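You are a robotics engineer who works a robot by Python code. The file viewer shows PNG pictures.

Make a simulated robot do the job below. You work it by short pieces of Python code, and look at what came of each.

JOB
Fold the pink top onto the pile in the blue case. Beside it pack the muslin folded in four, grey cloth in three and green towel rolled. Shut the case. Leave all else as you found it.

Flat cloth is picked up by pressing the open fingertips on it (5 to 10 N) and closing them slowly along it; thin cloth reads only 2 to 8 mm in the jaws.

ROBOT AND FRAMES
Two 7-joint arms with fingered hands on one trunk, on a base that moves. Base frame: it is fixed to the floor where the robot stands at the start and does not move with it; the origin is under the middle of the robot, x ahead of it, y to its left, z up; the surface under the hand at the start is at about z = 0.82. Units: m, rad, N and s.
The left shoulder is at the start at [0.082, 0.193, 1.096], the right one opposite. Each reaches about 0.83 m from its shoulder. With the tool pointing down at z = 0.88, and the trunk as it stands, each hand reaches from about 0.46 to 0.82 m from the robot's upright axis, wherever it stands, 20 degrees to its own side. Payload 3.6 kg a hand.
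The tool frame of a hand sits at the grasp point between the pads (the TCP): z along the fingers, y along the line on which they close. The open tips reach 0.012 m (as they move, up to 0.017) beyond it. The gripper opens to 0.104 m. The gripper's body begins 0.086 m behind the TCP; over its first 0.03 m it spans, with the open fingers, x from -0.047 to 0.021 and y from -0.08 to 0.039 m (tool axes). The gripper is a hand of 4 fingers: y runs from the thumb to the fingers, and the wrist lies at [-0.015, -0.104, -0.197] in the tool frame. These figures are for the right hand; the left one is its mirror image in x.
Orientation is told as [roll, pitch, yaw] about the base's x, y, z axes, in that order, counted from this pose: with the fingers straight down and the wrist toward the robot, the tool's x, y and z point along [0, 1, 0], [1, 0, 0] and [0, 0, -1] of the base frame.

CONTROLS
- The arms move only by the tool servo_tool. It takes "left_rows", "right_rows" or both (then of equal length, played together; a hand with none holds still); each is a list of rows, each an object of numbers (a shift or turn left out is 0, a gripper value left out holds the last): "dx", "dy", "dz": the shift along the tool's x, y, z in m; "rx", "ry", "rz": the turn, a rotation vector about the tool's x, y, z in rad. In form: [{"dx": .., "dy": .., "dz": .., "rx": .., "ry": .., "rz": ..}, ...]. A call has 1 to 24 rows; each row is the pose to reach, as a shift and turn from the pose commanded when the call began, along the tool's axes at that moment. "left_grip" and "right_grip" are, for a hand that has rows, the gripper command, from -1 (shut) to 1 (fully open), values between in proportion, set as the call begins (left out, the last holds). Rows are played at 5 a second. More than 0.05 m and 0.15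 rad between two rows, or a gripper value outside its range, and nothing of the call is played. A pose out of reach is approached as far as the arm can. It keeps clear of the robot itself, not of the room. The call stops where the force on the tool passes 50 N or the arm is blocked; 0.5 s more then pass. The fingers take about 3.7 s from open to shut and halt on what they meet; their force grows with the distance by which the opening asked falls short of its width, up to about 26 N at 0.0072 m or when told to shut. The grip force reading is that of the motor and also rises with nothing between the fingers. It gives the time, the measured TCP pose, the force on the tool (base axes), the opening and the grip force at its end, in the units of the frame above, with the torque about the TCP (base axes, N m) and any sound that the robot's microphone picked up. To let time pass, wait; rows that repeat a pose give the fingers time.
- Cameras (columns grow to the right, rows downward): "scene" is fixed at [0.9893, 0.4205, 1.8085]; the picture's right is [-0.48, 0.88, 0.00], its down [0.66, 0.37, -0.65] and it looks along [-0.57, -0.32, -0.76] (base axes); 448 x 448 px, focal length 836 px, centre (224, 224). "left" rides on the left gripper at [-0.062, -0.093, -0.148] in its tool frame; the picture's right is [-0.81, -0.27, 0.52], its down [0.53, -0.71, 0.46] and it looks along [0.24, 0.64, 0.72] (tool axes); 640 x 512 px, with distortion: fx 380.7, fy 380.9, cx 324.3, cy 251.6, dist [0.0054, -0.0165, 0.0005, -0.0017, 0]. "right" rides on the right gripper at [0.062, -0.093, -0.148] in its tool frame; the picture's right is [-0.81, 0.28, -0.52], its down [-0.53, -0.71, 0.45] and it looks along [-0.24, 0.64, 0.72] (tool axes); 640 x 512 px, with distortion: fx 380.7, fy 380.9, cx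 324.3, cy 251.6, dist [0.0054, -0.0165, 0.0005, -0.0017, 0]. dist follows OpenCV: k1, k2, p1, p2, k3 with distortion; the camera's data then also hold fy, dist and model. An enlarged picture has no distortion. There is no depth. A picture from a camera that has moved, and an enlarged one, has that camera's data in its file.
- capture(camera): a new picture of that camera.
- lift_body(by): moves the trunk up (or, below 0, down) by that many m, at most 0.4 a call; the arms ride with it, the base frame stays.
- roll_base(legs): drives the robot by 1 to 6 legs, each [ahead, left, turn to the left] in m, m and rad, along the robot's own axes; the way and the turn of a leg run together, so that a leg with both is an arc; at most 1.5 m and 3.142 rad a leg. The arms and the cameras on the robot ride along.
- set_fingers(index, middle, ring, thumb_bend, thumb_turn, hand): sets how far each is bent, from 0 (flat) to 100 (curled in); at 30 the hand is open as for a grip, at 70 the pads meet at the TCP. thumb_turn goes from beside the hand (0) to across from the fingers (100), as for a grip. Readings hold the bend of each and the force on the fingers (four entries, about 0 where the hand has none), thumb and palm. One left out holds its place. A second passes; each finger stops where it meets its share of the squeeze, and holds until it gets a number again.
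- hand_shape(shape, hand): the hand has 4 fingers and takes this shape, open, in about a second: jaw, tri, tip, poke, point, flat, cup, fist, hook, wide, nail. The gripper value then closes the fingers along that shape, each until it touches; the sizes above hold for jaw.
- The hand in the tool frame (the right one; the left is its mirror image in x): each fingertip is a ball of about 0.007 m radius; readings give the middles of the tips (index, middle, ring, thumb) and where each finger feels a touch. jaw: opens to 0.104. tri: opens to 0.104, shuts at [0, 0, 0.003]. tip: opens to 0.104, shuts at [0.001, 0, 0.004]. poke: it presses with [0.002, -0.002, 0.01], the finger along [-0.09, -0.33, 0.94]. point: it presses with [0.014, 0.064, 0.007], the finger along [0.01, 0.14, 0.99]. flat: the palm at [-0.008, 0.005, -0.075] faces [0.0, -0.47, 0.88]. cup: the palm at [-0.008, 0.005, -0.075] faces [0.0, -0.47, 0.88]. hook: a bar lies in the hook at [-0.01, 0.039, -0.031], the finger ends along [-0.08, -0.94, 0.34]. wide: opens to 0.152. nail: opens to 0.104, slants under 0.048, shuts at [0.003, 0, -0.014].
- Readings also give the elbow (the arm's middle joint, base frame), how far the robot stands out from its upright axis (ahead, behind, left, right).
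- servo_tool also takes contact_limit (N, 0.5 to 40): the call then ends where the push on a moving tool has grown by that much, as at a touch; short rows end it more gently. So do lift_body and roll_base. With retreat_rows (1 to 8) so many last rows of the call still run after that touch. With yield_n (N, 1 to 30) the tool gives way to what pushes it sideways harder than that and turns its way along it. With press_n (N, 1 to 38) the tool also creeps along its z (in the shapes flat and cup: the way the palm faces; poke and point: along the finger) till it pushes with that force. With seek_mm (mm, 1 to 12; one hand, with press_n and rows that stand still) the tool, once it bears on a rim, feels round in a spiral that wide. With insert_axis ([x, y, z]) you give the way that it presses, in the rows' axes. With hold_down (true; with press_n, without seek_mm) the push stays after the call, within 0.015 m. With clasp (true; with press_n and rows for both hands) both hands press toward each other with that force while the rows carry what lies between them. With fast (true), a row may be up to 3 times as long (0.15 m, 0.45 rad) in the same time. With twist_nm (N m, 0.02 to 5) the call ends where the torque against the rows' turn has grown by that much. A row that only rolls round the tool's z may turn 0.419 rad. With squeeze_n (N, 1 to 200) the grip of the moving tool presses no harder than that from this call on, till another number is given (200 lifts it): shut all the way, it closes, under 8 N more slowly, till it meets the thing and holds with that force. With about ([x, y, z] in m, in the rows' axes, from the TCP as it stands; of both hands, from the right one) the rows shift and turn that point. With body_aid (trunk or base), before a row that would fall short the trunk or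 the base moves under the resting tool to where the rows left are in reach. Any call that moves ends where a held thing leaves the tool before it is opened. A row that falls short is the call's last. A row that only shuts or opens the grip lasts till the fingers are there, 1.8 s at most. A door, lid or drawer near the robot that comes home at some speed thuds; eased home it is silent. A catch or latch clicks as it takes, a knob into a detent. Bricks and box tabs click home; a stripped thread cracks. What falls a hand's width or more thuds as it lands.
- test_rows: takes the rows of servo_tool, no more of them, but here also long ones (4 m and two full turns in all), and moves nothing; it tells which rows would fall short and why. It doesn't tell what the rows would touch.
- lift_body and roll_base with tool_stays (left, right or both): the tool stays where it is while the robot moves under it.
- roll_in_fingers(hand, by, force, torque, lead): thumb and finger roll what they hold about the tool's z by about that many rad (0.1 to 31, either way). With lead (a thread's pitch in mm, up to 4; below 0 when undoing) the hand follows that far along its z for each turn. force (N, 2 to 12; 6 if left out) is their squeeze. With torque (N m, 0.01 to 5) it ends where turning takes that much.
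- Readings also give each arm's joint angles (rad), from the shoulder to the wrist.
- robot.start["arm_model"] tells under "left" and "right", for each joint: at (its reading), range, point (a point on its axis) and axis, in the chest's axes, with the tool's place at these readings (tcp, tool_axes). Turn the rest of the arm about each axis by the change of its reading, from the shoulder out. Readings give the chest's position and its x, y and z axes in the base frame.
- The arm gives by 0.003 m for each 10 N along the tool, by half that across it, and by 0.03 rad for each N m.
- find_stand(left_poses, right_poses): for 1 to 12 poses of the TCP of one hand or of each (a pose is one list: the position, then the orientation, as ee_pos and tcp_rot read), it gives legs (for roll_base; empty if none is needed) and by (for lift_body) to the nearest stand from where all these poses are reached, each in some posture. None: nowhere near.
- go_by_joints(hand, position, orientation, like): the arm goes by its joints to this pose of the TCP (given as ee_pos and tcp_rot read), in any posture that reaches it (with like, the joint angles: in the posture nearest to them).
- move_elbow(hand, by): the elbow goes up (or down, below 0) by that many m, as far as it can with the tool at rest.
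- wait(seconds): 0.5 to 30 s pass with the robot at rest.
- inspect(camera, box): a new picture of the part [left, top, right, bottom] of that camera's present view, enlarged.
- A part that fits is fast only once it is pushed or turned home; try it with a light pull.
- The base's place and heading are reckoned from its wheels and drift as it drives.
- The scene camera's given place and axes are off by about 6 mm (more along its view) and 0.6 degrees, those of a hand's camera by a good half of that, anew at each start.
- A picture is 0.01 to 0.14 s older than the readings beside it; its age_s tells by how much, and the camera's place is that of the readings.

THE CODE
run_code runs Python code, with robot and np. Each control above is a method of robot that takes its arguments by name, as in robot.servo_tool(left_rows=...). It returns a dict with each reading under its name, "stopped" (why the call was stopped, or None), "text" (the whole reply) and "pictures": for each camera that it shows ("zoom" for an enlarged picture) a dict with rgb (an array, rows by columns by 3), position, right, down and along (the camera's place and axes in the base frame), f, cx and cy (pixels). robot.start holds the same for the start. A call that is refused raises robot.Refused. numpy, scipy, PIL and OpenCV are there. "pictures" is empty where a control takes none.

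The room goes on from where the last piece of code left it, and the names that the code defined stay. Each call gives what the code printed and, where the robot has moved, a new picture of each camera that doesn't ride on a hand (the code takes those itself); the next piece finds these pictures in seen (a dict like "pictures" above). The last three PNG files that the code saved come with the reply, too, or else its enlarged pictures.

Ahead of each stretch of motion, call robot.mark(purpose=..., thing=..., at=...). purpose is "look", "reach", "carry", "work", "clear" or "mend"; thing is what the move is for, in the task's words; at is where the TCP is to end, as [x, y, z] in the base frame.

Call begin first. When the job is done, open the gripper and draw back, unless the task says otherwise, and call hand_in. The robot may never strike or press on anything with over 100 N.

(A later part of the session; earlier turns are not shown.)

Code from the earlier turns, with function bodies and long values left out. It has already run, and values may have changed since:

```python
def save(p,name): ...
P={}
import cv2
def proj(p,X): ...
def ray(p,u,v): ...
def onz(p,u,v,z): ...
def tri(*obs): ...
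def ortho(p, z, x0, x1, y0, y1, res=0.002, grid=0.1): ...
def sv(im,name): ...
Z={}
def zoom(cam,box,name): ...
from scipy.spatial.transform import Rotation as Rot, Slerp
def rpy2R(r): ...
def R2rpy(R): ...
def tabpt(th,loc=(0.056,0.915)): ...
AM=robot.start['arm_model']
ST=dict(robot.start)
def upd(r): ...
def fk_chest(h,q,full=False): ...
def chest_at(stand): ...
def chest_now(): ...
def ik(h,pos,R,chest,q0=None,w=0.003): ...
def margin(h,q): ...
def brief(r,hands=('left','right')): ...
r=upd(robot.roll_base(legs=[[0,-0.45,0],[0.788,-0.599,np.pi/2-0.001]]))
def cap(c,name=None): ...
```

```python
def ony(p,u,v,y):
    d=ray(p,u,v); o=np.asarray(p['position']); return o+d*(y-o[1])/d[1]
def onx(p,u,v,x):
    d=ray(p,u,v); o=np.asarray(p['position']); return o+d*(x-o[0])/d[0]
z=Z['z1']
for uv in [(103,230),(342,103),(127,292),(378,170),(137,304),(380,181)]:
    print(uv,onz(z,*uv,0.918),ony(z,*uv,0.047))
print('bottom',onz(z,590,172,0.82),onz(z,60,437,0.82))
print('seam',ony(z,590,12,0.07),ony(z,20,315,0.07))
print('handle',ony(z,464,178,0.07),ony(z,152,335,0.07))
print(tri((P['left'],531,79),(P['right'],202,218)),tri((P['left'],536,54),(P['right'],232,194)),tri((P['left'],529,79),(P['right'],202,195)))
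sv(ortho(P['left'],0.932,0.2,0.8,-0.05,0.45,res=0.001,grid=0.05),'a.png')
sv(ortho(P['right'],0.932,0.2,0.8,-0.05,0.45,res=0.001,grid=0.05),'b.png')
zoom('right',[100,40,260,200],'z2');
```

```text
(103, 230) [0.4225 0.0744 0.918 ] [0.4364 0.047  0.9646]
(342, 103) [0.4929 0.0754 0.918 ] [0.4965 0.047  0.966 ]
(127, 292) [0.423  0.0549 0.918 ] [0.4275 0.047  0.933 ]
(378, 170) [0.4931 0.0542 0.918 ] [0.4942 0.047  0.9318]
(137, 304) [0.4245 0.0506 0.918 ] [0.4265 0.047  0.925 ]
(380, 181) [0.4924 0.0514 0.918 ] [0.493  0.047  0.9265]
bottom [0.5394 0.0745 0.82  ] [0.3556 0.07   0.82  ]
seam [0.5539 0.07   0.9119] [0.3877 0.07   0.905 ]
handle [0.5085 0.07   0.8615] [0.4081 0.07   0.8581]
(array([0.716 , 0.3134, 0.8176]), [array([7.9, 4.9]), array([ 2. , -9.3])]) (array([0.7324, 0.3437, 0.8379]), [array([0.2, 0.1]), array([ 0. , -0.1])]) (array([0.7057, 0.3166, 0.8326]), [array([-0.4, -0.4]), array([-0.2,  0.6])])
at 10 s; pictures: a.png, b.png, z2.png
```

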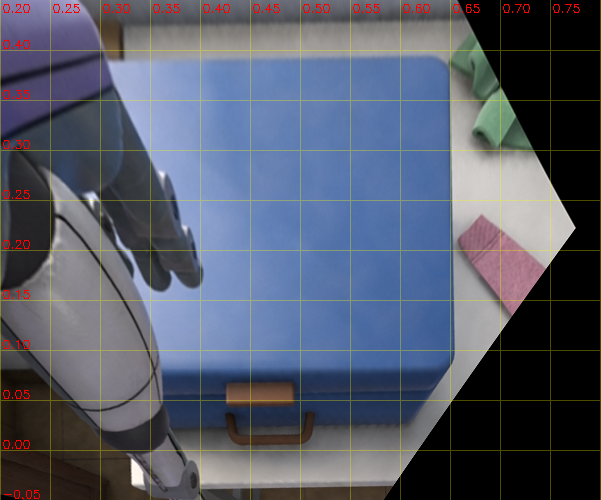

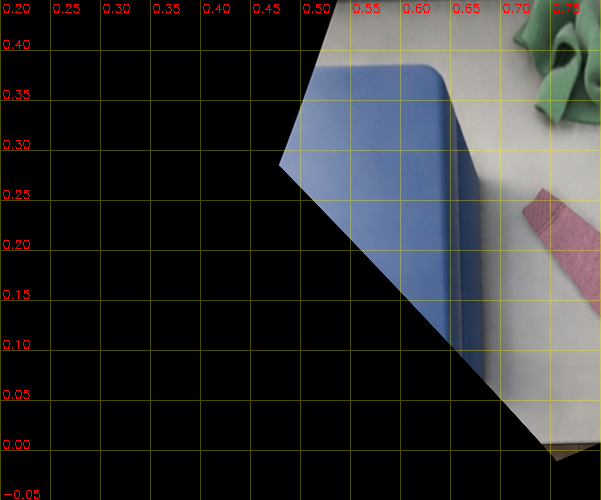

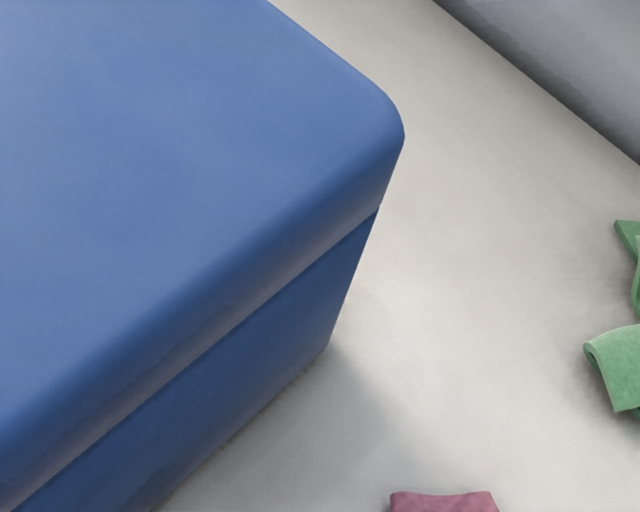

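```python
from scipy.interpolate import PchipInterpolator
def pose(h): return np.array(ST[h+'_ee_pos'],float), rpy2R(ST[h+'_tcp_rot'])
def ori(yaw,tilt=0,roll=0):
    # degrees; tilt>0: fingers point ahead (along tool y) ; roll about the hand's forward axis
    return rpy2R(np.radians([roll,-tilt,yaw]))
def G(w): return float(np.clip(2*w/0.104-1,-1,1))
def dense(wps,n=400):
    ps=np.array([w[0] for w in wps],float); Rs=Rot.from_matrix(np.array([w[1] for w in wps]))
    d=np.linalg.norm(np.diff(ps,axis=0),axis=1); a=(Rs[1:]*Rs[:-1].inv()).magnitude()
    return ps,Rs,np.maximum(np.maximum(d,a/3),1e-4)
def plan(paths,step=0.04,n=None,ease=True,smooth=True):
    # paths: {hand:[(pos,R),...]} (same number of waypoints for both); starts from the present pose
    D={h:dense([pose(h)]+list(w)) for h,w in paths.items()}
    seg=np.max([D[h][2] for h in D],axis=0); s=np.r_[0,np.cumsum(seg)]
    ss=np.linspace(0,s[-1],600); F={}
    for h,(ps,Rs,_) in D.items():
        pf=PchipInterpolator(s,ps) if smooth and len(s)>2 else (lambda x,ps=ps:np.stack([np.interp(x,s,ps[:,k]) for k in range(3)],-1))
        F[h]=(pf,Slerp(s,Rs))
    ds=np.max([np.maximum(np.linalg.norm(np.diff(F[h][0](ss),axis=0),axis=1),(F[h][1](ss[1:])*F[h][1](ss[:-1]).inv()).magnitude()/3) for h in F],axis=0)
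    L=np.r_[0,np.cumsum(ds+1e-9)]
    if n is None: n=max(1,int(np.ceil(L[-1]/step+(0.8 if ease and L[-1]>step else 0))))
    wts=np.ones(n)
    if ease and n>=3: wts[0]=0.65; wts[-1]=0.55
    tt=np.clip(np.interp(np.cumsum(wts)/wts.sum()*L[-1],L,ss),0,s[-1])
    return {h:list(zip(F[h][0](tt),F[h][1](tt).as_matrix())) for h in F}
def torows(h,lst):
    p0,R0_=pose(h); rows=[]
    for p,R in lst:
        d=R0_.T@(np.asarray(p)-p0); rv=Rot.from_matrix(R0_.T@R).as_rotvec()
        rows.append(dict(zip(['dx','dy','dz','rx','ry','rz'],[round(float(x),5) for x in np.r_[d,rv]])))
    return rows
def play(pl,grip=None,quiet=False,**kw):
    n=len(next(iter(pl.values()))); nch=int(np.ceil(n/24)); k=int(np.ceil(n/nch)); r=None
    for i in range(0,n,k):
        a={h+'_rows':torows(h,pl[h][i:i+k]) for h in pl}
        if grip and i==0: a.update({h+'_grip':g for h,g in grip.items()})
        r=upd(robot.servo_tool(**a,**kw))
        extra={k_:v for k_,v in r.items() if k_ not in robot.start}
        if extra: print('  extra:',extra)
        if r['stopped']: break
    if not quiet: brief(r,tuple(pl))
    for h in pl:
        e=np.linalg.norm(np.array(r[h+'_ee_pos'])-pl[h][-1][0])
        if e>0.004 and not r['stopped'] and 'press_n' not in kw: print('  !! %s off by %.3f'%(h,e))
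    return r
def go(paths,grip=None,step=0.04,n=None,ease=True,smooth=True,**kw): return play(plan(paths,step,n,ease,smooth),grip,**kw)
def test(pl):
    n=len(next(iter(pl.values()))); idx=np.unique(np.round(np.linspace(0,n-1,min(n,24))).astype(int))
    r=robot.test_rows(**{h+'_rows':torows(h,[pl[h][i] for i in idx]) for h in pl}); print(r['text']); return r
def simik(pl,chest=None,verbose=False,q0=None):
    for h in pl:
        q=None if q0 is None else q0[h]; es=[];qs=[]
        for p,R in pl[h]:
            q,e,er,el=ik(h,p,R,chest or chest_now(),q); es.append(e+0.1*er); qs.append(q)
            if verbose: print(np.round(p,3),np.round(q,2),round(e,3),round(er,3),np.round(el,2))
        print(h,'max err %.3f at %d/%d'%(max(es),int(np.argmax(es)),len(es)),'q end',np.round(q,2),'elbow',np.round(el,2))
H=np.array([0.374,0.905]); CY=np.radians(0.9)
def lidpt(th,loc,x=0.465):
    v=np.array(loc)-H; c,s=np.cos(np.radians(th)),np.sin(np.radians(th))
    y=H[0]+c*v[0]+s*v[1]
    return np.array([x-(y-0.06)*np.tan(CY),y,H[1]-s*v[0]+c*v[1]])
def alpha(th): return np.interp(th,[0,15,45,105,120],[80,75,55,30,30])
appr=[([0.462,-0.02,0.97],ori(91,55)),([0.465,0.02,0.918],ori(91,80))]
arc=[(lidpt(t,(0.058,0.914)),ori(91,alpha(t))) for t in range(0,106,15)]
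pl=plan({'left':appr+arc}); test(pl); simik(pl,verbose=True)
```

```text
left hand would fall short: row 4, 5, 6, 7, 8, 9, 10, 11, 12, 13, 14, 15, 24 (row 4: joint 4 at its end (1 is at the shoulder); short by 0.02 m and 0.175 rad; the last pose is in reach with the trunk moved by 0.05 m; with body_aid the robot looks for a place from which the rows are in reach)
left fingertips at the last pose, as now bent (base frame): [[0.463, 0.516, 1.235], [0.446, 0.517, 1.234], [0.429, 0.516, 1.238], [0.459, 0.414, 1.177]]
[ 0.449 -0.022  1.076] [-0.49  1.23  1.92  2.3   1.72 -1.63  0.4 ] 0.0 0.0 [ 0.37 -0.34  1.07]
[ 0.452 -0.022  1.061] [-0.45  1.09  1.85  2.39  1.68 -1.48  0.35] 0.0 0.0 [ 0.39 -0.37  1.04]
[ 0.454 -0.022  1.047] [-0.39  0.95  1.76  2.47  1.63 -1.34  0.29] 0.0 0.0 [ 0.41 -0.4   1.01]
[ 0.456 -0.022  1.033] [-0.34  0.82  1.66  2.48  1.63 -1.21  0.15] 0.007 0.037 [ 0.43 -0.42  0.98]
[ 0.457 -0.022  1.018] [-0.28  0.68  1.55  2.48  1.65 -1.09 -0.02] 0.012 0.067 [ 0.46 -0.43  0.95]
[ 0.459 -0.021  1.004] [-0.2   0.52  1.44  2.48  1.68 -1.   -0.22] 0.014 0.08 [ 0.5  -0.43  0.91]
[ 0.46  -0.021  0.99 ] [-0.11  0.35  1.34  2.48  1.72 -0.93 -0.44] 0.013 0.072 [ 0.54 -0.43  0.87]
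[ 0.462 -0.02   0.975] [-0.03  0.18  1.27  2.48  1.76 -0.91 -0.66] 0.008 0.046 [ 0.59 -0.42  0.84]
[ 0.463 -0.018  0.96 ] [ 0.03  0.02  1.21  2.48  1.8  -0.89 -0.85] 0.001 0.003 [ 0.64 -0.4   0.82]
[ 0.464 -0.011  0.944] [ 0.13 -0.09  1.17  2.4   1.9  -0.94 -1.09] 0.0 0.0 [ 0.68 -0.37  0.81]
[0.465 0.002 0.928] [ 0.23 -0.18  1.14  2.29  1.99 -1.   -1.3 ] 0.0 0.0 [ 0.7  -0.34  0.8 ]
[0.465 0.019 0.918] [ 0.34 -0.22  1.12  2.18  2.07 -1.06 -1.47] 0.0 0.0 [ 0.71 -0.3   0.79]
[0.465 0.058 0.914] [ 0.41 -0.2   1.04  2.13  1.98 -1.01 -1.49] 0.0 0.0 [ 0.71 -0.28  0.79]
[0.465 0.066 0.952] [ 0.4  -0.13  1.01  2.26  1.84 -0.91 -1.26] 0.0 0.0 [ 0.69 -0.28  0.79]
[0.465 0.07  0.992] [ 0.41 -0.04  1.    2.37  1.67 -0.86 -1.01] 0.0 0.0 [ 0.66 -0.28  0.78]
[0.465 0.083 1.03 ] [ 0.49  0.1   0.99  2.45  1.39 -0.91 -0.65] 0.0 0.0 [ 0.61 -0.26  0.79]
[0.464 0.101 1.065] [ 0.63  0.26  0.94  2.48  1.16 -1.05 -0.35] 0.0 0.0 [ 0.56 -0.22  0.8 ]
[0.464 0.124 1.098] [ 0.78  0.43  0.83  2.45  1.01 -1.2  -0.13] 0.0 0.0 [ 0.51 -0.18  0.83]
[0.464 0.15  1.128] [ 0.94  0.59  0.69  2.37  0.92 -1.31  0.02] 0.0 0.0 [ 0.47 -0.15  0.87]
[0.463 0.18  1.154] [ 1.12  0.7   0.51  2.25  0.86 -1.37  0.1 ] 0.0 0.0 [ 0.45 -0.12  0.91]
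[0.463 0.213 1.177] [ 1.31  0.74  0.34  2.11  0.82 -1.4   0.13] 0.0 0.0 [ 0.44 -0.09  0.95]
[0.462 0.248 1.195] [ 1.49  0.74  0.18  1.94  0.78 -1.42  0.11] 0.0 0.0 [ 0.44 -0.06  0.98]
[0.461 0.285 1.209] [ 1.66  0.7   0.04  1.76  0.73 -1.42  0.07] 0.0 0.0 [ 0.45 -0.04  1.01]
[0.461 0.325 1.216] [ 1.8   0.64 -0.06  1.56  0.69 -1.4   0.02] 0.0 0.0 [ 0.47 -0.01  1.04]
[0.46  0.364 1.22 ] [ 1.94  0.58 -0.14  1.32  0.65 -1.35 -0.05] 0.0 0.0 [0.48 0.01 1.07]
[0.46  0.404 1.22 ] [ 2.08  0.5  -0.2   1.03  0.61 -1.27 -0.13] 0.0 0.0 [0.5  0.02 1.11]
[0.459 0.443 1.214] [ 2.27  0.41 -0.25  0.61  0.58 -1.12 -0.26] 0.0 0.0 [0.53 0.03 1.16]
[0.459 0.464 1.208] [ 2.45  0.33 -0.26  0.2   0.58 -0.94 -0.39] 0.004 0.02 [0.55 0.02 1.21]
left max err 0.022 at 5/28 q end [ 2.45  0.33 -0.26  0.2   0.58 -0.94 -0.39] elbow [0.55 0.02 1.21]
at 10 s; pictures: scene
```

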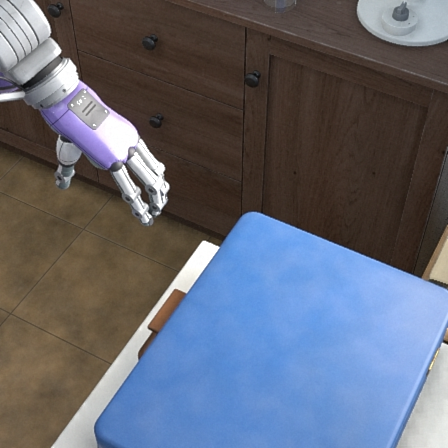

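```python
appr=[([0.41,0.01,1.02],ori(93,32)),([0.425,0.012,0.95],ori(92,62)),([0.465,0.025,0.917],ori(91,80))]
pl=plan({'left':appr}); print(len(pl['left'])); test(pl); simik(pl)
pl=plan({'left':appr+arc}); test(pl);
```

```text
13
every row is in reach
left fingertips at the last pose, as now bent (base frame): [[0.471, 0.038, 0.974], [0.454, 0.039, 0.974], [0.437, 0.035, 0.976], [0.465, 0.017, 0.858]]
left max err 0.000 at 8/13 q end [ 0.28 -0.18  1.04  2.17  2.13 -0.98 -1.53] elbow [ 0.7  -0.32  0.79]
left hand would fall short: row 24 (row 24: the arm is stretched; short by 0.008 m and 0.017 rad; the last pose is in reach with the trunk moved by 0.05 m; with body_aid the robot looks for a place from which the rows are in reach)
left fingertips at the last pose, as now bent (base frame): [[0.463, 0.516, 1.235], [0.446, 0.517, 1.234], [0.429, 0.516, 1.238], [0.459, 0.414, 1.177]]
at 10 s; pictures: scene
```

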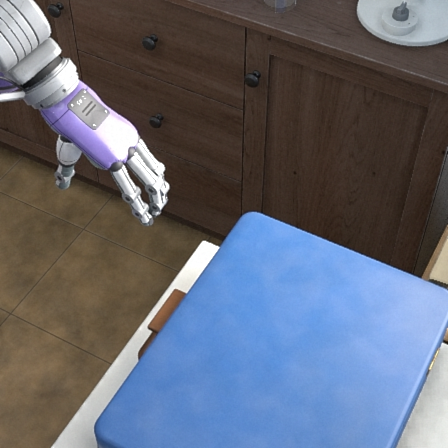

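```python
robot.mark(purpose='reach',thing='the lid of the blue case',at=[0.465,0.058,0.914])
r=go({'left':appr},grip={'left':G(0.036)})
print(r['left_fingertips'],r['left_elbow'],r['left_joint angles'],r['chest position'])
cap('left','left'); zoom('left',[230,200,470,440],'z1');
```

```text
extra: {"left joints allow a turn about the tool's z of": [2.793, -0.175]}
t=14.4 stop=None
 left pos=[0.4648 0.0243 0.9167] rot=[  0.8 -80.   90.3] F=[0.0, 0.0, -0.7] w=0.0354 gf=0.1 ff=[0.0, 0.0, 0.1, 0.1, 0.0, 0.0]
[[-0.0056, 0.0252, 0.0045], [0.0107, 0.0256, 0.0038], [0.0275, 0.0256, -0.001], [-0.0004, -0.0259, 0.0034]] [0.734, -0.232, 0.79] [0.581, -0.307, 1.319, 2.171, 1.902, -1.293, -1.37] [0.8605, -0.2501, 1.1066]
at 14 s; pictures: scene, left.png, z1.png
```

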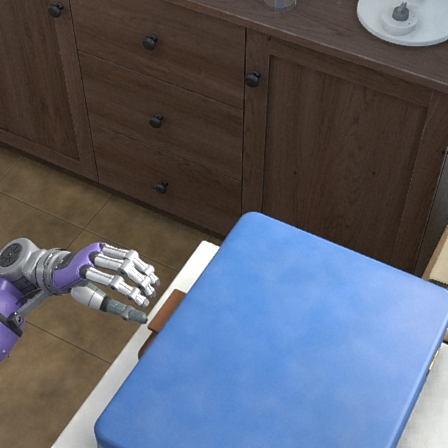

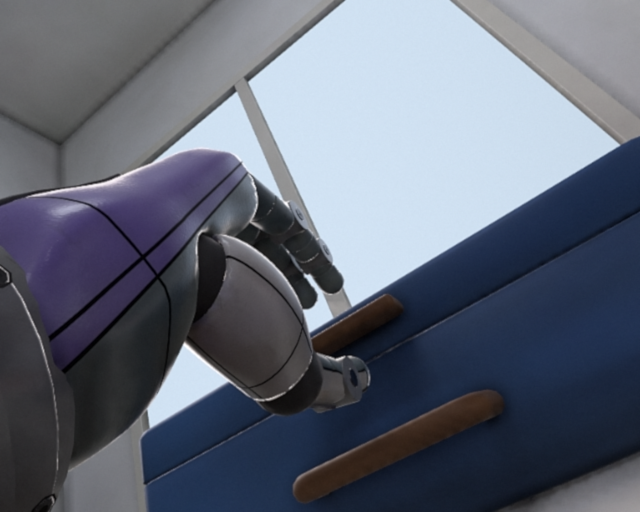

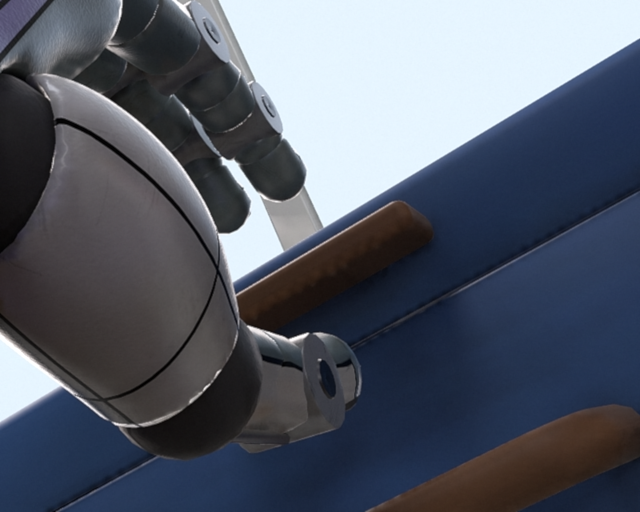

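```python
n_=Z['z1']
print(tri((z,379,174),(n_,400,204)))
print(tri((z,464,178),(P['left'],497,408)))
print('seam',ony(n_,600,210,0.074),ony(n_,100,489,0.073),'top',ony(n_,600,62,0.078))
print('tab',ony(n_,398,200,0.052),ony(n_,408,210,0.052),ony(n_,433,238,0.074))
print('bottom',ony(P['left'],600,472,0.075))
```

```text
(array([0.4928, 0.0506, 0.9227]), [array([-1.4,  1.3]), array([ 1.6, -0.8])])
(array([0.5086, 0.073 , 0.8554]), [array([ 0.9, -0.3]), array([-0.5,  0.3])])
seam [0.5309 0.074  0.9036] [0.3678 0.073  0.9037] top [0.5522 0.078  0.9382]
tab [0.4921 0.052  0.9244] [0.4931 0.052  0.9209] [0.4912 0.074  0.9187]
bottom [0.5317 0.075  0.818 ]
at 14 s; pictures: none, as the robot has not moved
```

```python
IGN=set(robot.start.keys())|{"left joints allow a turn about the tool's z of","right joints allow a turn about the tool's z of"}
def play(pl,grip=None,quiet=False,**kw):
    n=len(next(iter(pl.values()))); nch=int(np.ceil(n/24)); k=int(np.ceil(n/nch)); r=None
    for i in range(0,n,k):
        a={h+'_rows':torows(h,pl[h][i:i+k]) for h in pl}
        if grip and i==0: a.update({h+'_grip':g for h,g in grip.items()})
        r=upd(robot.servo_tool(**a,**kw))
        extra={k_:v for k_,v in r.items() if k_ not in IGN}
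        if extra: print('  extra:',extra)
        if r['stopped']: break
    if not quiet: brief(r,tuple(pl))
    for h in pl:
        e=np.linalg.norm(np.array(r[h+'_ee_pos'])-pl[h][-1][0])
        if e>0.004 and not r['stopped'] and 'press_n' not in kw: print('  !! %s off by %.3f'%(h,e))
    return r
def hold(hands,n=1,grip=None,quiet=False,**kw):
    a={h+'_rows':[{'dz':0.0}]*n for h in hands}
    if grip is not None: a.update({h+'_grip':(grip[h] if isinstance(grip,dict) else grip) for h in hands})
    r=upd(robot.servo_tool(**a,**kw))
    extra={k_:v for k_,v in r.items() if k_ not in IGN}
    if extra: print('  extra:',extra)
    if not quiet: brief(r,tuple(hands))
    return r
H=np.array([0.374,0.904]); LOC=(0.0595,0.922)
r=go({'left':[(lidpt(0,LOC),ori(91,82))]},n=2)
r=hold(['left'],2,grip=-1,squeeze_n=15)
zoom('left',[230,200,470,440],'z1');
```

```text
t=15.3 stop=None
 left pos=[0.4652 0.0605 0.9228] rot=[ -0.1 -82.   91. ] F=[-0.3, 0.0, -0.6] w=0.0354 gf=0.1 ff=[0.0, 0.0, 0.0, 0.0, 0.1, 0.0]
  extra: {'left_mean force': [-0.06, -0.31, -0.2], 'left_touch': [[-0.0086, 0.0202, 0.0108], [0.0137, 0.0203, 0.0114], None, [0.0, -0.0032, 0.002]], 'right_mean force': [0.06, -0.14, 0.26]}
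t=17.6 stop=None
 left pos=[0.4653 0.0597 0.9221] rot=[  0.3 -82.2  90.5] F=[-0.1, -0.4, -0.7] w=0.0191 gf=15.1 ff=[6.2, 5.4, 0.0, 0.0, 12.1, 0.0]
at 18 s; pictures: scene, z1.png
```

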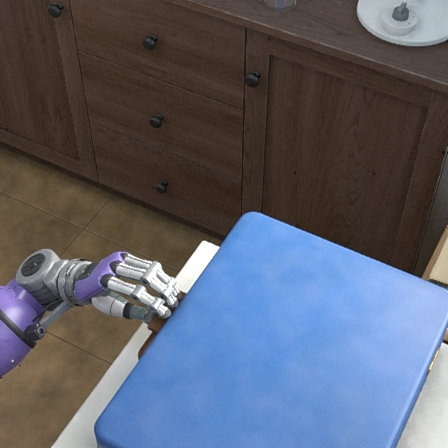

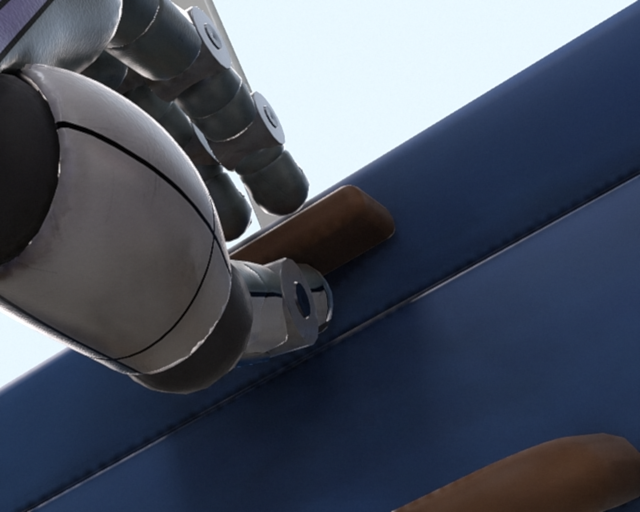

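```python
robot.mark(purpose='work',thing='open the lid of the blue case',at=[float(x) for x in lidpt(100,LOC)])
r=go({'left':[(lidpt(2.5,LOC),ori(91,82)),(lidpt(5,LOC),ori(91,82))]},n=3,contact_limit=14)
print(r['left_fingertips'])
cap('left','left');
```

```text
extra: {'left_touch': [[-0.0066, 0.0097, 0.0028], None, None, [-0.0005, -0.0003, 0.0018]]}
t=19.2 stop=None
 left pos=[0.4646 0.065  0.9471] rot=[ -1.4 -81.6  92.5] F=[0.1, 4.1, -8.5] w=0.0114 gf=15.3 ff=[3.1, 0.2, 0.0, 0.1, 10.7, 0.0]
[[-0.0056, 0.0138, 0.0036], [0.0112, 0.0143, 0.0017], [0.0276, 0.0146, -0.0014], [-0.0001, -0.005, 0.002]]
at 19 s; pictures: scene, left.png
```

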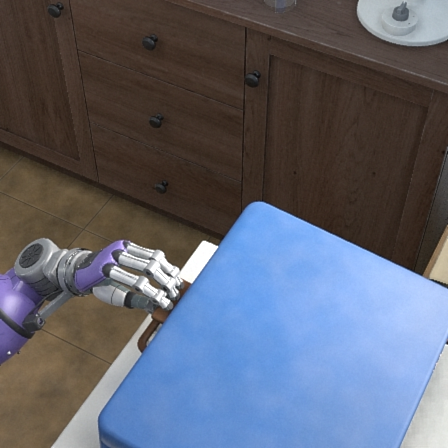

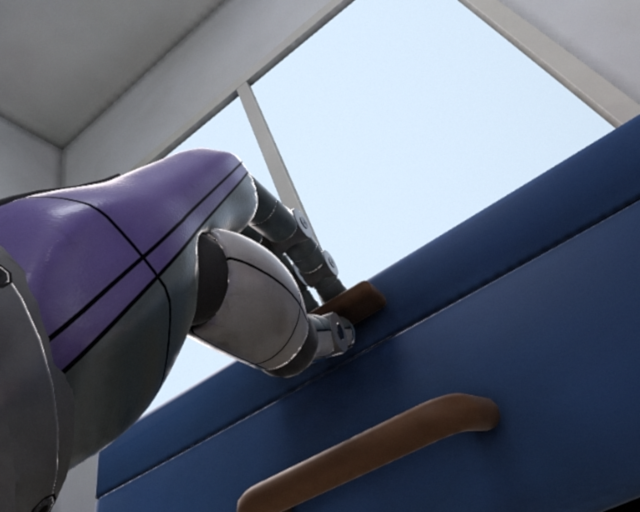

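```python
for uv in [(464,178),(487,240),(487,275),(470,294),(420,320),(350,355),(230,410),(200,405),(152,335)]:
    print(uv,onz(z,*uv,0.8554))
Rr=ori(160,40)
tipsR=np.array([[0.006,0.010,0.004],[-0.011,0.010,0.004],[-0.027,0.011,0],[0,-0.011,0.003]])
print(tipsR@Rr.T)
pl=plan({'right':[([0.68,0.02,0.99],ori(130,22)),([0.56,0.022,0.915],ori(157,38)),([0.522,0.03,0.885],Rr)]}); print(len(pl['right'])); test(pl); simik(pl)
```

```text
(464, 178) [0.5084 0.073  0.8554]
(487, 240) [0.5056 0.0536 0.8554]
(487, 275) [0.5012 0.0447 0.8554]
(470, 294) [0.4949 0.0419 0.8554]
(420, 320) [0.4801 0.0411 0.8554]
(350, 355) [0.4588 0.0404 0.8554]
(230, 410) [0.4215 0.0403 0.8554]
(200, 405) [0.4137 0.0453 0.8554]
(152, 335) [0.4073 0.0713 0.8554]
[[-0.0117 -0.0021  0.0034]
 [-0.0059  0.0138  0.0034]
 [ 0.0013  0.0283  0.0071]
 [ 0.0061 -0.0022 -0.0094]]
13
right hand would fall short: row 2, 3, 4, 5, 6, 7, 8, 9, 10, 11, 12, 13 (row 2: the arm would meet the robot's body; short by 0.014 m and 0.052 rad; another posture of the arm reaches the last pose; with body_aid the robot looks for a place from which the rows are in reach)
right fingertips at the last pose, as now bent (base frame): [[0.477, 0.04, 0.92], [0.481, 0.056, 0.92], [0.49, 0.071, 0.923], [0.564, 0.014, 0.845]]
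right max err 0.016 at 10/13 q end [ 1.09 -0.13 -1.1   1.86 -2.83  0.83 -2.97] elbow [ 0.98 -0.06  0.83]
at 19 s; pictures: scene
```

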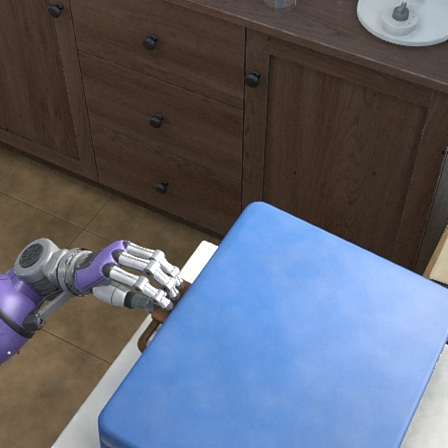

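```python
import io,contextlib
rng=np.random.default_rng(0)
def allik(h,pos,R,chest=None,n=25):
    lo,hi=np.array(AM[h]['range']).T; out=[]
    for i in range(n):
        q,e,er,el=ik(h,pos,R,chest or chest_now(),rng.uniform(lo+0.1,hi-0.1),w=0.0005)
        if e<0.002 and er<0.01: out.append((q,el))
    return sorted(out,key=lambda a:-a[1][2])
for q,el in allik('right',[0.522,0.03,0.865],Rr): print(np.round(q,2),np.round(el,2))
def t1(pl):
    with contextlib.redirect_stdout(io.StringIO()): r=test(pl)
    return [l for l in r['text'].split('\n') if 'fingertips' not in l]
for wp in [[([0.80,0.12,0.97],ori(115,15)),([0.68,0.03,0.92],ori(145,30))],[([0.80,0.13,0.95],ori(105,25)),([0.68,0.03,0.92],ori(140,40))],[([0.76,0.13,1.0],ori(130,10)),([0.66,0.03,0.97],ori(155,25))]]:
    pl=plan({'right':wp+[([0.56,0.022,0.905],ori(157,38)),([0.522,0.03,0.885],Rr)]}); print(len(pl['right']),t1(pl))
```

```text
[ 1.79 -0.03 -1.77  1.85 -0.15 -0.78  1.44] [0.99 0.07 0.98]
[ 1.55 -0.01 -1.57  1.85 -0.06 -0.75  1.08] [1.   0.04 0.92]
[ 1.35 -0.02 -1.41  1.85  0.03 -0.75  0.76] [ 1.   -0.    0.88]
[ 1.12 -0.08 -1.22  1.85  0.12 -0.77  0.39] [ 0.99 -0.05  0.84]
[ 1.1  -0.09 -1.21  1.85  0.13 -0.77  0.36] [ 0.99 -0.06  0.83]
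[ 0.63 -0.37 -0.85  1.85  0.26 -0.89 -0.42] [ 0.92 -0.19  0.81]
[ 0.72 -0.3  -0.92  1.85  0.24 -0.86 -0.27] [ 0.93 -0.17  0.81]
[ 0.8  -0.24 -0.98  1.85  0.23 -0.84 -0.13] [ 0.95 -0.14  0.81]
14 ['right hand would fall short: row 9, 10, 11, 12, 13, 14 (row 9: joint 4, 5 at its end (1 is at the shoulder); short by 0.017 m and 0.052 rad; another posture of the arm reaches the last pose; with body_aid the robot looks for a place from which the rows are in reach)']
15 ['right hand would fall short: row 8, 9, 10, 11, 12, 13, 14, 15 (row 8: joint 4, 5 at its end (1 is at the shoulder); short by 0.034 m and 0.122 rad; another posture of the arm reaches the last pose; with body_aid the robot looks for a place from which the rows are in reach)']
15 ['right hand would fall short: row 13, 14, 15 (row 13: joint 5 at its end (1 is at the shoulder); short by 0.035 m and 0.07 rad; another posture of the arm reaches the last pose; with body_aid the robot looks for a place from which the rows are in reach)']
at 19 s; pictures: scene
```

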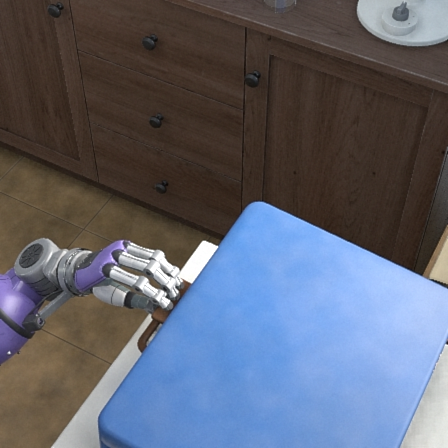

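```python
ch=chest_at((0,-0.38,np.pi/2))
qA=np.array(ST['right_joint angles']); qB=np.array([1.79,0.2,-1.5,1.6,0.6,-1.2,1.44])
for name,q0 in [('A',qA),('B',qB)]:
  for tilt in [0,25]:
    print(name,'tilt',tilt)
    for yaw in [0,45,90,135,180,225]:
        s=''
        for y in [0.05,0.2,0.35,0.5]:
            for x in [-0.1,0.1,0.3]:
                q,e,er,el=ik('right',[x,y,0.83],ori(yaw,tilt),ch,q0)
                s+=(' o' if e<0.003 and er<0.02 else ' .')+('+' if q[5]>0 else '-')
            s+=' |'
        print('  yaw %3d'%yaw,s)
qT=ik('right',[0.60,0.01,0.94],ori(155,38),chest_now(),np.array([1.79,-0.03,-1.77,1.85,-0.15,-0.78,1.44]))
print(qT)
cp,cR=chest_now()
for s in np.linspace(0,1,11):
    p,R,pts=fk_chest('right',qA+(qT[0]-qA)*s,True); print(np.round(cp+cR@p,3),np.round(np.degrees(R2rpy(cR@R))),np.round(cp+cR@pts[3],2))
```

```text
A tilt 0
  yaw   0  o+ o+ o+ | .+ o+ o+ | .+ .+ .+ | .+ .+ .+ |
  yaw  45  o+ o+ o+ | o+ o+ o+ | .+ o+ o+ | .+ .+ .+ |
  yaw  90  o+ o+ o+ | o+ o+ o+ | .+ o+ o+ | .+ .+ .+ |
  yaw 135  o+ o+ .+ | o+ o+ .+ | .+ .+ .+ | .+ .+ .+ |
  yaw 180  .+ .+ .+ | .+ .+ .+ | .- .- .- | .- .- .- |
  yaw 225  .- .+ .+ | .- .- .- | .- .- .- | .- .- .- |
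A tilt 25
  yaw   0  .+ o+ o+ | .+ o+ o+ | .+ .+ .+ | .+ .+ .+ |
  yaw  45  .+ o+ o+ | o+ o+ o+ | .+ o+ o+ | .+ .+ .+ |
  yaw  90  o+ .+ .+ | o+ .+ o+ | o+ o+ o+ | .+ .+ .+ |
  yaw 135  .+ o+ o- | o+ o+ o- | .+ o- o- | .- .- .- |
  yaw 180  o- .- o- | o- o- o- | .- .- .- | .- .- .- |
  yaw 225  o- .- .- | .- .- .- | .- .- .- | .- .- .- |
B tilt 0
  yaw   0  .- .- o- | .- o- o- | .- .- .- | .- .- .- |
  yaw  45  o- o- o- | o- o- o- | .- o- o- | .- .- .- |
  yaw  90  o- o- o- | o- o- o- | .- o- o- | .- .- .- |
  yaw 135  o- o- o- | o- o- o- | .- o- .- | .- .- .- |
  yaw 180  o- o- o- | o- o- o- | .- .- .- | .- .- .- |
  yaw 225  o- o- o- | .- o- o- | .- .+ .- | .+ .+ .- |
B tilt 25
  yaw   0  .- .- .- | .- o- o- | .- .- .- | .- .- .- |
  yaw  45  .- o- o- | o- o- o- | .- o- o- | .- .- .- |
  yaw  90  o- .- .- | o- o- o- | o- o- o- | .- .- .- |
  yaw 135  o- o- o+ | o- o- o- | o- o- o- | .+ .- .- |
  yaw 180  o- o- o- | o- o- o- | .+ .+ .- | .+ .+ .- |
  yaw 225  o- o+ o- | .- .+ .- | .+ .+ .- | .+ .+ .- |
(array([ 1.9521,  0.1189, -1.681 ,  2.2553,  0.0718, -1.1012,  1.412 ]), np.float64(2.6091880038968962e-05), np.float64(0.00014909777250315996), array([1.0388, 0.0871, 1.0323]))
[0.828 0.104 1.076] [ 0.  0. 94.] [1.13 0.04 1.24]
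[0.765 0.045 1.038] [17. 19. 92.] [1.12 0.06 1.22]
[ 0.713 -0.019  1.03 ] [32. 42. 90.] [1.11 0.07 1.21]
[ 0.672 -0.069  1.045] [44. 69. 88.] [1.1  0.08 1.19]
[ 0.638 -0.095  1.072] [-121.   82.  -91.] [1.09 0.08 1.16]
[ 0.611 -0.094  1.095] [-113.   52.  -96.] [1.09 0.09 1.14]
[ 0.591 -0.074  1.102] [-103.   21. -102.] [1.08 0.09 1.12]
[ 0.578 -0.045  1.088] [ -89.   -8. -112.] [1.07 0.09 1.1 ]
[ 0.573 -0.017  1.052] [ -68.  -33. -131.] [1.06 0.09 1.08]
[0.58  0.003 1.   ] [ -34.  -45. -166.] [1.05 0.09 1.05]
[0.6  0.01 0.94] [  0. -38. 155.] [1.04 0.09 1.03]
at 19 s; pictures: none, as the robot has not moved
```

```python
def handballs(h,w=0.0):
    B=[]; o=w/2
    for xt,xm,dz in [(0.006,0.012,0),(-0.011,-0.011,0),(-0.027,-0.034,-0.004)]:
        B+=[(xt,0.007+o,0.004+dz,0.007),(xt,0.022+o*0.8,-0.010+dz,0.009),((xt+xm)/2,0.034+o*0.55,-0.033+dz,0.011),(xm,0.026+o*0.27,-0.058+dz,0.010),(xm,0.018,-0.084+dz,0.013)]
    B+=[(0,-0.008-o,0.003,0.007),(0,-0.022-o*0.8,-0.014,0.011),(0,-0.040-o*0.45,-0.045,0.016),(0,-0.052-o*0.2,-0.08,0.02)]
    for x in(-0.028,0.002): B+=[(x,-0.005,-0.105,0.02),(x,-0.035,-0.125,0.022),(x*0.7,-0.06,-0.145,0.025)]
    B+=[(-0.015,-0.085,-0.17,0.038),(-0.015,-0.104,-0.197,0.04),(0.062,-0.097,-0.155,0.028)]
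    B=np.array(B,float)
    if h=='left': B[:,0]*=-1
    return B
def wballs(h,p,R,w=0.0):
    B=handballs(h,w); return np.c_[B[:,:3]@R.T+p,B[:,3]]
def drawballs(p,B,name,off=0):
    im=np.asarray(p['rgb']).astype(np.uint8).copy()
    for b in B:
        X=b[:3]+off; uv=proj(p,X); d=(X-p['position'])@p['along']
        if np.isfinite(uv).all() and d>0.02: cv2.circle(im,(int(uv[0]),int(uv[1])),int(p['f']*b[3]/d),(255,0,0),1)
    sv(im,name)
pL,RL=pose('left')
zz=zoom('scene',[10,220,200,360],'z7')
drawballs(zz,wballs('left',pL,RL,0.008),'a.png',off=np.array([0.022,-0.006,0]))
drawballs(cap('left'),wballs('left',pL,RL,0.008)[:19],'b.png')
```

```text
at 19 s; pictures: z7.png, a.png, b.png
```

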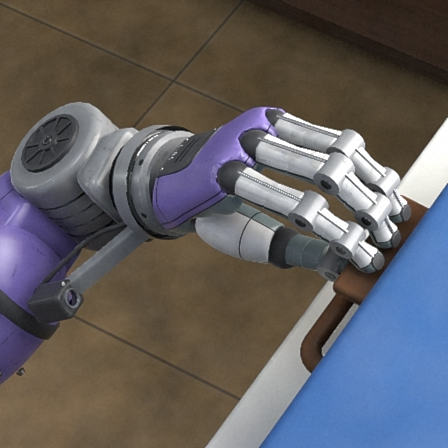

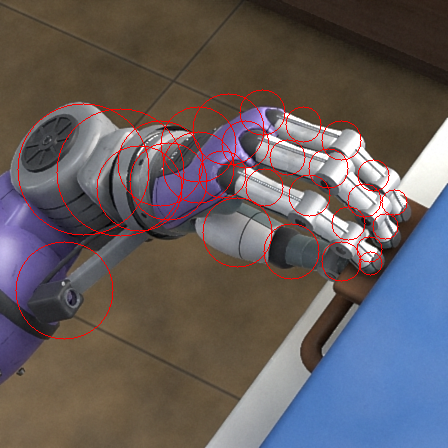

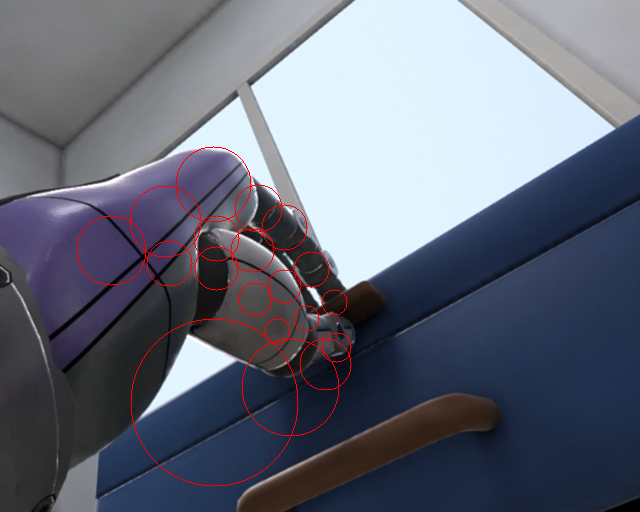

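```python
def handballs(h,w=0.0):
    B=[]; o=w/2
    for xt,xm,dz in [(0.006,0.012,0),(-0.011,-0.011,0),(-0.027,-0.034,-0.004)]:
        B+=[(xt,0.007+o,0.004+dz,0.007),(xt,0.021+o*0.8,-0.010+dz,0.009),((xt+xm)/2,0.032+o*0.55,-0.031+dz,0.011),(xm,0.024+o*0.27,-0.055+dz,0.010),(xm,0.014,-0.080+dz,0.013)]
    B+=[(0,-0.008-o,0.003,0.007),(0,-0.014-o*0.85,-0.014,0.011),(0,-0.023-o*0.5,-0.042,0.012),(0,-0.034-o*0.25,-0.072,0.016)]
    for x in(-0.028,0.002): B+=[(x,-0.008,-0.105,0.02),(x,-0.035,-0.122,0.022),(x*0.7,-0.06,-0.145,0.025)]
    B+=[(-0.015,-0.085,-0.17,0.036),(-0.015,-0.104,-0.197,0.04),(0.062,-0.097,-0.155,0.022)]
    B=np.array(B,float)
    if h=='left': B[:,0]*=-1
    return B
def boxd(B,lo,hi):
    d=np.maximum(np.maximum(np.array(lo)-B[:,:3],B[:,:3]-np.array(hi)),0); return np.linalg.norm(d,axis=1)-B[:,3]
hl=np.array([[0.42,0.040],[0.485,0.041],[0.495,0.042],[0.502,0.046],[0.506,0.054],[0.508,0.073]])
sd=np.r_[0,np.cumsum(np.linalg.norm(np.diff(hl,axis=0),axis=1))]; ss=np.linspace(0,sd[-1],60)
HP=np.c_[np.interp(ss,sd,hl[:,0]),np.interp(ss,sd,hl[:,1]),np.full(60,0.8554)]
LB=wballs('left',lidpt(0,LOC),ori(91,82),0.008)
out=[]
for yaw in [100,115,130,145,160]:
 for tilt in [10,20,30,40]:
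  for roll in [-30,-15,0,15,30]:
    R=ori(yaw,tilt,roll); best=None
    for fi in [0,5,10]:
        for c in HP[33:56:2]:
            p=c+[0,0,0.0125]-R@handballs('right')[fi,:3]; B=wballs('right',p,R)
            dh=np.linalg.norm(B[:,None,:3]-HP[None],axis=2).min(1)-B[:,3]-0.0055
            if dh.min()<-0.001: continue
            dl=(np.linalg.norm(B[:,None,:3]-LB[None,:,:3],axis=2)-B[:,3,None]-LB[None,:,3]).min()
            dc=min(boxd(B,[0.25,0.074,0.8],[0.66,0.38,0.94]).min(),boxd(B,[0.42,0.05,0.916],[0.494,0.08,0.94]).min())
            m=min(dl,dc+0.003); nc=int((dh<0.002).sum())
            if best is None or m>best[0]: best=(m,yaw,tilt,roll,fi,nc,np.round(c,3),p,round(dl,3),round(dc,3))
    if best and best[0]>0.004:
        q,e,er,el=ik('right',best[7],R,chest_now(),np.array([2.2,0.1,-1.6,1.85,-2.4,1.0,-1.7]))
        if e<0.002 and er<0.01 and q[5]>0: out.append(best+(np.round(q,2),np.round(el,2)))
for o in sorted(out,key=lambda a:-a[0])[:25]: print(round(o[0],4),*o[1:])
```

```text
0.0061 160 40 15 10 1 [0.5   0.045 0.855] [0.5005 0.0171 0.8688] 0.007 0.003 [ 1.5  -0.02 -1.47  1.71 -2.83  0.47 -2.31] [1.   0.03 0.91]
at 19 s; pictures: none, as the robot has not moved
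```

```python
LB=wballs('left',lidpt(0,LOC,0.445),ori(91,82),0.008)
out=[]
for yaw in [100,115,130,145,160]:
 for tilt in [10,20,30,40,50]:
  for roll in [-30,-15,0,15,30]:
    R=ori(yaw,tilt,roll); best=None
    for fi in [0,5,10]:
        for c in HP[33:56:2]:
            p=c+[0,0,0.0125]-R@handballs('right')[fi,:3]; B=wballs('right',p,R)
            dh=np.linalg.norm(B[:,None,:3]-HP[None],axis=2).min(1)-B[:,3]-0.0055
            if dh.min()<-0.001: continue
            dl=(np.linalg.norm(B[:,None,:3]-LB[None,:,:3],axis=2)-B[:,3,None]-LB[None,:,3]).min()
            dc=min(boxd(B,[0.25,0.074,0.8],[0.66,0.38,0.94]).min(),boxd(B,[0.42,0.05,0.916],[0.494,0.08,0.94]).min())
            m=min(dl,dc+0.005); nc=int((dh<0.002).sum())
            if best is None or m>best[0]: best=(m,yaw,tilt,roll,fi,nc,np.round(c,3),p,round(dl,3),round(dc,3))
    if best and best[0]>0.004:
        q,e,er,el=ik('right',best[7],R,chest_now(),np.array([2.2,0.1,-1.6,1.85,-2.4,1.0,-1.7]))
        out.append(best+(round(e+0.1*er,3),np.round(q,2),np.round(el,2)))
for o in sorted(out,key=lambda a:-a[0])[:60]: print(round(o[0],4),*o[1:])
```

```text
0.0164 100 50 30 5 2 [0.497 0.043 0.855] [0.4915 0.0306 0.8683] 0.028 0.011 0.085 [ 2.26 -0.37 -1.94  1.81 -2.83  1.41 -0.82] [0.89 0.05 1.12]
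0.0163 115 50 15 5 2 [0.5   0.045 0.855] [0.4956 0.0322 0.8669] 0.029 0.011 0.073 [ 2.26 -0.37 -1.94  1.8  -2.83  1.36 -1.  ] [0.89 0.05 1.12]
0.016 160 50 -15 5 2 [0.497 0.043 0.855] [0.4979 0.0303 0.8632] 0.024 0.011 0.063 [ 2.33 -0.37 -1.96  1.76 -2.83  1.06 -1.41] [0.89 0.05 1.14]
0.016 145 50 -15 5 3 [0.497 0.043 0.855] [0.4945 0.0305 0.8632] 0.017 0.011 0.072 [ 2.27 -0.37 -1.93  1.78 -2.83  1.26 -1.37] [0.89 0.05 1.12]
0.0155 100 50 15 5 2 [0.497 0.043 0.855] [0.4891 0.0319 0.8669] 0.023 0.01 0.095 [ 2.17 -0.37 -1.9   1.78 -2.83  1.52 -1.  ] [0.89 0.05 1.09]
0.0152 160 50 0 10 2 [0.503 0.047 0.855] [0.4977 0.0206 0.8625] 0.027 0.01 0.019 [ 1.06 -0.1  -1.18  1.72 -2.83  0.46 -2.97] [ 0.98 -0.07  0.83]
0.0149 145 50 15 10 1 [0.5   0.045 0.855] [0.4933 0.0179 0.867 ] 0.023 0.01 0.019 [ 0.93 -0.15 -1.09  1.71 -2.83  0.45 -2.97] [ 0.97 -0.11  0.81]
0.0145 130 50 -15 0 2 [0.5   0.045 0.855] [0.5094 0.0414 0.866 ] 0.016 0.009 0.08 [ 2.22 -0.37 -1.92  1.81 -2.83  1.48 -1.3 ] [0.89 0.05 1.11]
0.0141 130 50 15 10 1 [0.5   0.045 0.855] [0.4865 0.0206 0.867 ] 0.017 0.009 0.066 [ 2.3  -0.37 -1.94  1.77 -2.83  1.15 -1.07] [0.89 0.05 1.13]
0.014 145 50 -30 0 2 [0.5   0.045 0.855] [0.5098 0.0422 0.8667] 0.014 0.009 0.085 [ 2.26 -0.37 -1.93  1.82 -2.83  1.44 -1.45] [0.89 0.05 1.12]
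0.014 145 50 0 10 2 [0.5   0.045 0.855] [0.4884 0.0203 0.8625] 0.017 0.009 0.063 [ 2.29 -0.37 -1.94  1.76 -2.83  1.1  -1.27] [0.89 0.05 1.13]
0.0138 130 50 30 10 1 [0.5   0.045 0.855] [0.4918 0.0186 0.8712] 0.023 0.009 0.019 [ 0.79 -0.2  -1.03  1.69 -2.83  0.37 -2.97] [ 0.96 -0.15  0.8 ]
0.0138 115 50 30 10 1 [0.503 0.047 0.855] [0.4878 0.0242 0.8712] 0.022 0.009 0.074 [ 2.33 -0.37 -1.95  1.8  -2.83  1.22 -0.86] [0.89 0.05 1.14]
0.0137 130 50 0 5 3 [0.5   0.045 0.855] [0.4966 0.0321 0.8651] 0.024 0.009 0.069 [ 2.26 -0.37 -1.94  1.79 -2.83  1.32 -1.18] [0.89 0.05 1.12]
0.0135 160 50 15 10 1 [0.5   0.045 0.855] [0.5005 0.0171 0.867 ] 0.03 0.009 0.0 [ 1.26 -0.02 -1.34  1.69 -2.83  0.3  -2.61] [ 1.   -0.02  0.86]
0.0133 115 50 0 5 3 [0.497 0.043 0.855] [0.4901 0.0316 0.8651] 0.016 0.008 0.091 [ 2.18 -0.37 -1.89  1.78 -2.83  1.47 -1.18] [0.89 0.05 1.09]
0.0127 160 50 -30 5 3 [0.493 0.042 0.855] [0.4923 0.03   0.8612] 0.013 0.011 0.08 [ 2.28 -0.37 -1.92  1.78 -2.83  1.21 -1.55] [0.89 0.05 1.12]
0.0114 145 50 30 10 1 [0.497 0.043 0.855] [0.4957 0.0154 0.8712] 0.026 0.006 0.0 [ 1.11 -0.06 -1.24  1.68 -2.83  0.3  -2.62] [ 0.99 -0.06  0.83]
0.0109 100 40 15 0 2 [0.503 0.047 0.855] [0.5107 0.0419 0.8652] 0.042 0.006 0.06 [ 2.11 -0.37 -1.89  1.77 -2.83  1.57 -0.99] [0.89 0.05 1.08]
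0.0106 160 40 -15 5 2 [0.5   0.045 0.855] [0.5018 0.0319 0.8642] 0.021 0.006 0.036 [ 2.31 -0.37 -1.97  1.75 -2.83  1.04 -1.46] [0.89 0.05 1.13]
0.0101 160 40 -30 5 3 [0.497 0.043 0.855] [0.4968 0.0309 0.8618] 0.011 0.005 0.055 [ 2.23 -0.37 -1.91  1.76 -2.83  1.21 -1.67] [0.89 0.05 1.11]
0.0098 130 40 -15 0 2 [0.5   0.045 0.855] [0.5095 0.0412 0.8675] 0.026 0.005 0.057 [ 2.14 -0.37 -1.88  1.76 -2.83  1.48 -1.43] [0.89 0.05 1.08]
0.0095 145 40 -15 5 3 [0.5   0.045 0.855] [0.4984 0.032  0.8642] 0.015 0.005 0.045 [ 2.2  -0.37 -1.91  1.76 -2.83  1.26 -1.47] [0.89 0.05 1.1 ]
0.009 130 40 15 10 1 [0.497 0.043 0.855] [0.4833 0.0188 0.8688] 0.012 0.004 0.039 [ 2.24 -0.37 -1.92  1.74 -2.83  1.12 -1.11] [0.89 0.05 1.11]
0.009 115 40 -15 0 2 [0.497 0.043 0.855] [0.505  0.0371 0.8675] 0.01 0.004 0.088 [ 2.05 -0.37 -1.82  1.75 -2.83  1.63 -1.41] [0.89 0.05 1.06]
0.0089 115 40 15 5 1 [0.5   0.045 0.855] [0.4956 0.0321 0.8685] 0.027 0.004 0.047 [ 2.19 -0.37 -1.91  1.76 -2.83  1.35 -1.03] [0.89 0.05 1.1 ]
0.0086 145 40 15 10 1 [0.5   0.045 0.855] [0.4933 0.0179 0.8688] 0.02 0.004 0.018 [ 0.93 -0.23 -1.04  1.74 -2.83  0.73 -2.97] [ 0.95 -0.11  0.82]
0.0086 145 40 -30 0 1 [0.503 0.047 0.855] [0.5124 0.0447 0.8684] 0.024 0.004 0.062 [ 2.19 -0.37 -1.9   1.78 -2.83  1.43 -1.59] [0.89 0.05 1.1 ]
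0.0082 100 40 30 5 2 [0.497 0.043 0.855] [0.4914 0.0308 0.8703] 0.027 0.003 0.06 [ 2.19 -0.37 -1.92  1.78 -2.83  1.4  -0.81] [0.89 0.05 1.1 ]
0.0081 160 40 0 10 2 [0.503 0.047 0.855] [0.4986 0.0203 0.8634] 0.023 0.003 0.014 [ 1.09 -0.16 -1.15  1.75 -2.83  0.74 -2.97] [ 0.96 -0.07  0.84]
0.0081 130 40 -30 0 2 [0.497 0.043 0.855] [0.5055 0.0379 0.8684] 0.009 0.003 0.092 [ 2.1  -0.37 -1.84  1.76 -2.83  1.58 -1.59] [0.89 0.05 1.07]
0.0081 160 40 15 10 1 [0.5   0.045 0.855] [0.5005 0.0171 0.8688] 0.026 0.003 0.0 [ 1.5  -0.02 -1.47  1.71 -2.83  0.47 -2.31] [1.   0.03 0.91]
0.0077 115 40 30 10 1 [0.504 0.051 0.855] [0.4892 0.0283 0.8737] 0.022 0.003 0.046 [ 2.29 -0.37 -1.96  1.77 -2.83  1.19 -0.82] [0.89 0.05 1.13]
0.0075 115 40 0 0 3 [0.493 0.042 0.855] [0.5022 0.0372 0.8665] 0.025 0.003 0.061 [ 2.1  -0.37 -1.86  1.75 -2.83  1.5  -1.24] [0.89 0.05 1.08]
0.0074 100 40 0 0 3 [0.49  0.041 0.855] [0.497  0.0347 0.8665] 0.011 0.002 0.093 [ 2.02 -0.37 -1.81  1.73 -2.83  1.65 -1.21] [0.89 0.05 1.05]
0.0074 145 40 0 5 1 [0.503 0.047 0.855] [0.5029 0.0339 0.8665] 0.028 0.002 0.032 [ 2.32 -0.37 -1.98  1.76 -2.83  1.08 -1.22] [0.89 0.05 1.13]
0.0071 130 40 0 5 3 [0.503 0.047 0.855] [0.4994 0.0343 0.8665] 0.024 0.002 0.041 [ 2.19 -0.37 -1.91  1.76 -2.83  1.31 -1.25] [0.89 0.05 1.1 ]
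0.0068 100 30 15 0 2 [0.5   0.045 0.855] [0.5082 0.039  0.8664] 0.039 0.002 0.041 [ 2.   -0.37 -1.81  1.72 -2.83  1.57 -1.07] [0.89 0.05 1.05]
0.0067 130 40 30 10 1 [0.503 0.047 0.855] [0.4939 0.0217 0.8737] 0.024 0.002 0.019 [ 0.77 -0.27 -0.95  1.74 -2.83  0.64 -2.97] [ 0.94 -0.15  0.81]
0.0054 115 50 -15 0 2 [0.506 0.054 0.855] [0.514  0.0484 0.866 ] 0.005 0.002 0.098 [ 2.14 -0.37 -1.89  1.78 -2.83  1.65 -1.29] [0.89 0.05 1.09]
0.0054 160 30 -15 5 2 [0.503 0.047 0.855] [0.5049 0.0343 0.8653] 0.018 0.0 0.01 [ 2.3  -0.37 -1.98  1.74 -2.83  1.02 -1.5 ] [0.89 0.05 1.13]
0.0052 145 40 30 10 1 [0.497 0.043 0.855] [0.495  0.0159 0.8737] 0.022 0.0 0.0 [ 1.26 -0.06 -1.3   1.71 -2.83  0.5  -2.39] [ 0.99 -0.02  0.86]
0.005 145 30 -15 5 2 [0.5   0.045 0.855] [0.4989 0.0316 0.8653] 0.011 -0.0 0.023 [ 2.08 -0.37 -1.84  1.71 -2.83  1.29 -1.65] [0.89 0.05 1.07]
0.0046 130 50 -30 0 2 [0.5   0.045 0.855] [0.5087 0.0398 0.8667] 0.005 0.011 0.107 [ 2.18 -0.37 -1.89  1.8  -2.83  1.6  -1.45] [0.89 0.05 1.1 ]
0.0045 130 30 -15 0 1 [0.5   0.045 0.855] [0.5095 0.0413 0.8691] 0.021 -0.001 0.041 [ 2.02 -0.37 -1.79  1.71 -2.83  1.49 -1.6 ] [0.89 0.05 1.05]
0.0044 145 30 15 10 1 [0.5   0.045 0.855] [0.493  0.0181 0.8705] 0.017 -0.001 0.011 [ 1.7  -0.15 -1.55  1.72 -2.83  0.87 -1.94] [0.96 0.05 0.96]
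0.0042 130 30 15 10 1 [0.497 0.043 0.855] [0.4831 0.019  0.8705] 0.011 -0.001 0.012 [ 2.17 -0.37 -1.9   1.7  -2.83  1.11 -1.14] [0.89 0.05 1.09]
at 19 s; pictures: none, as the robot has not moved
```

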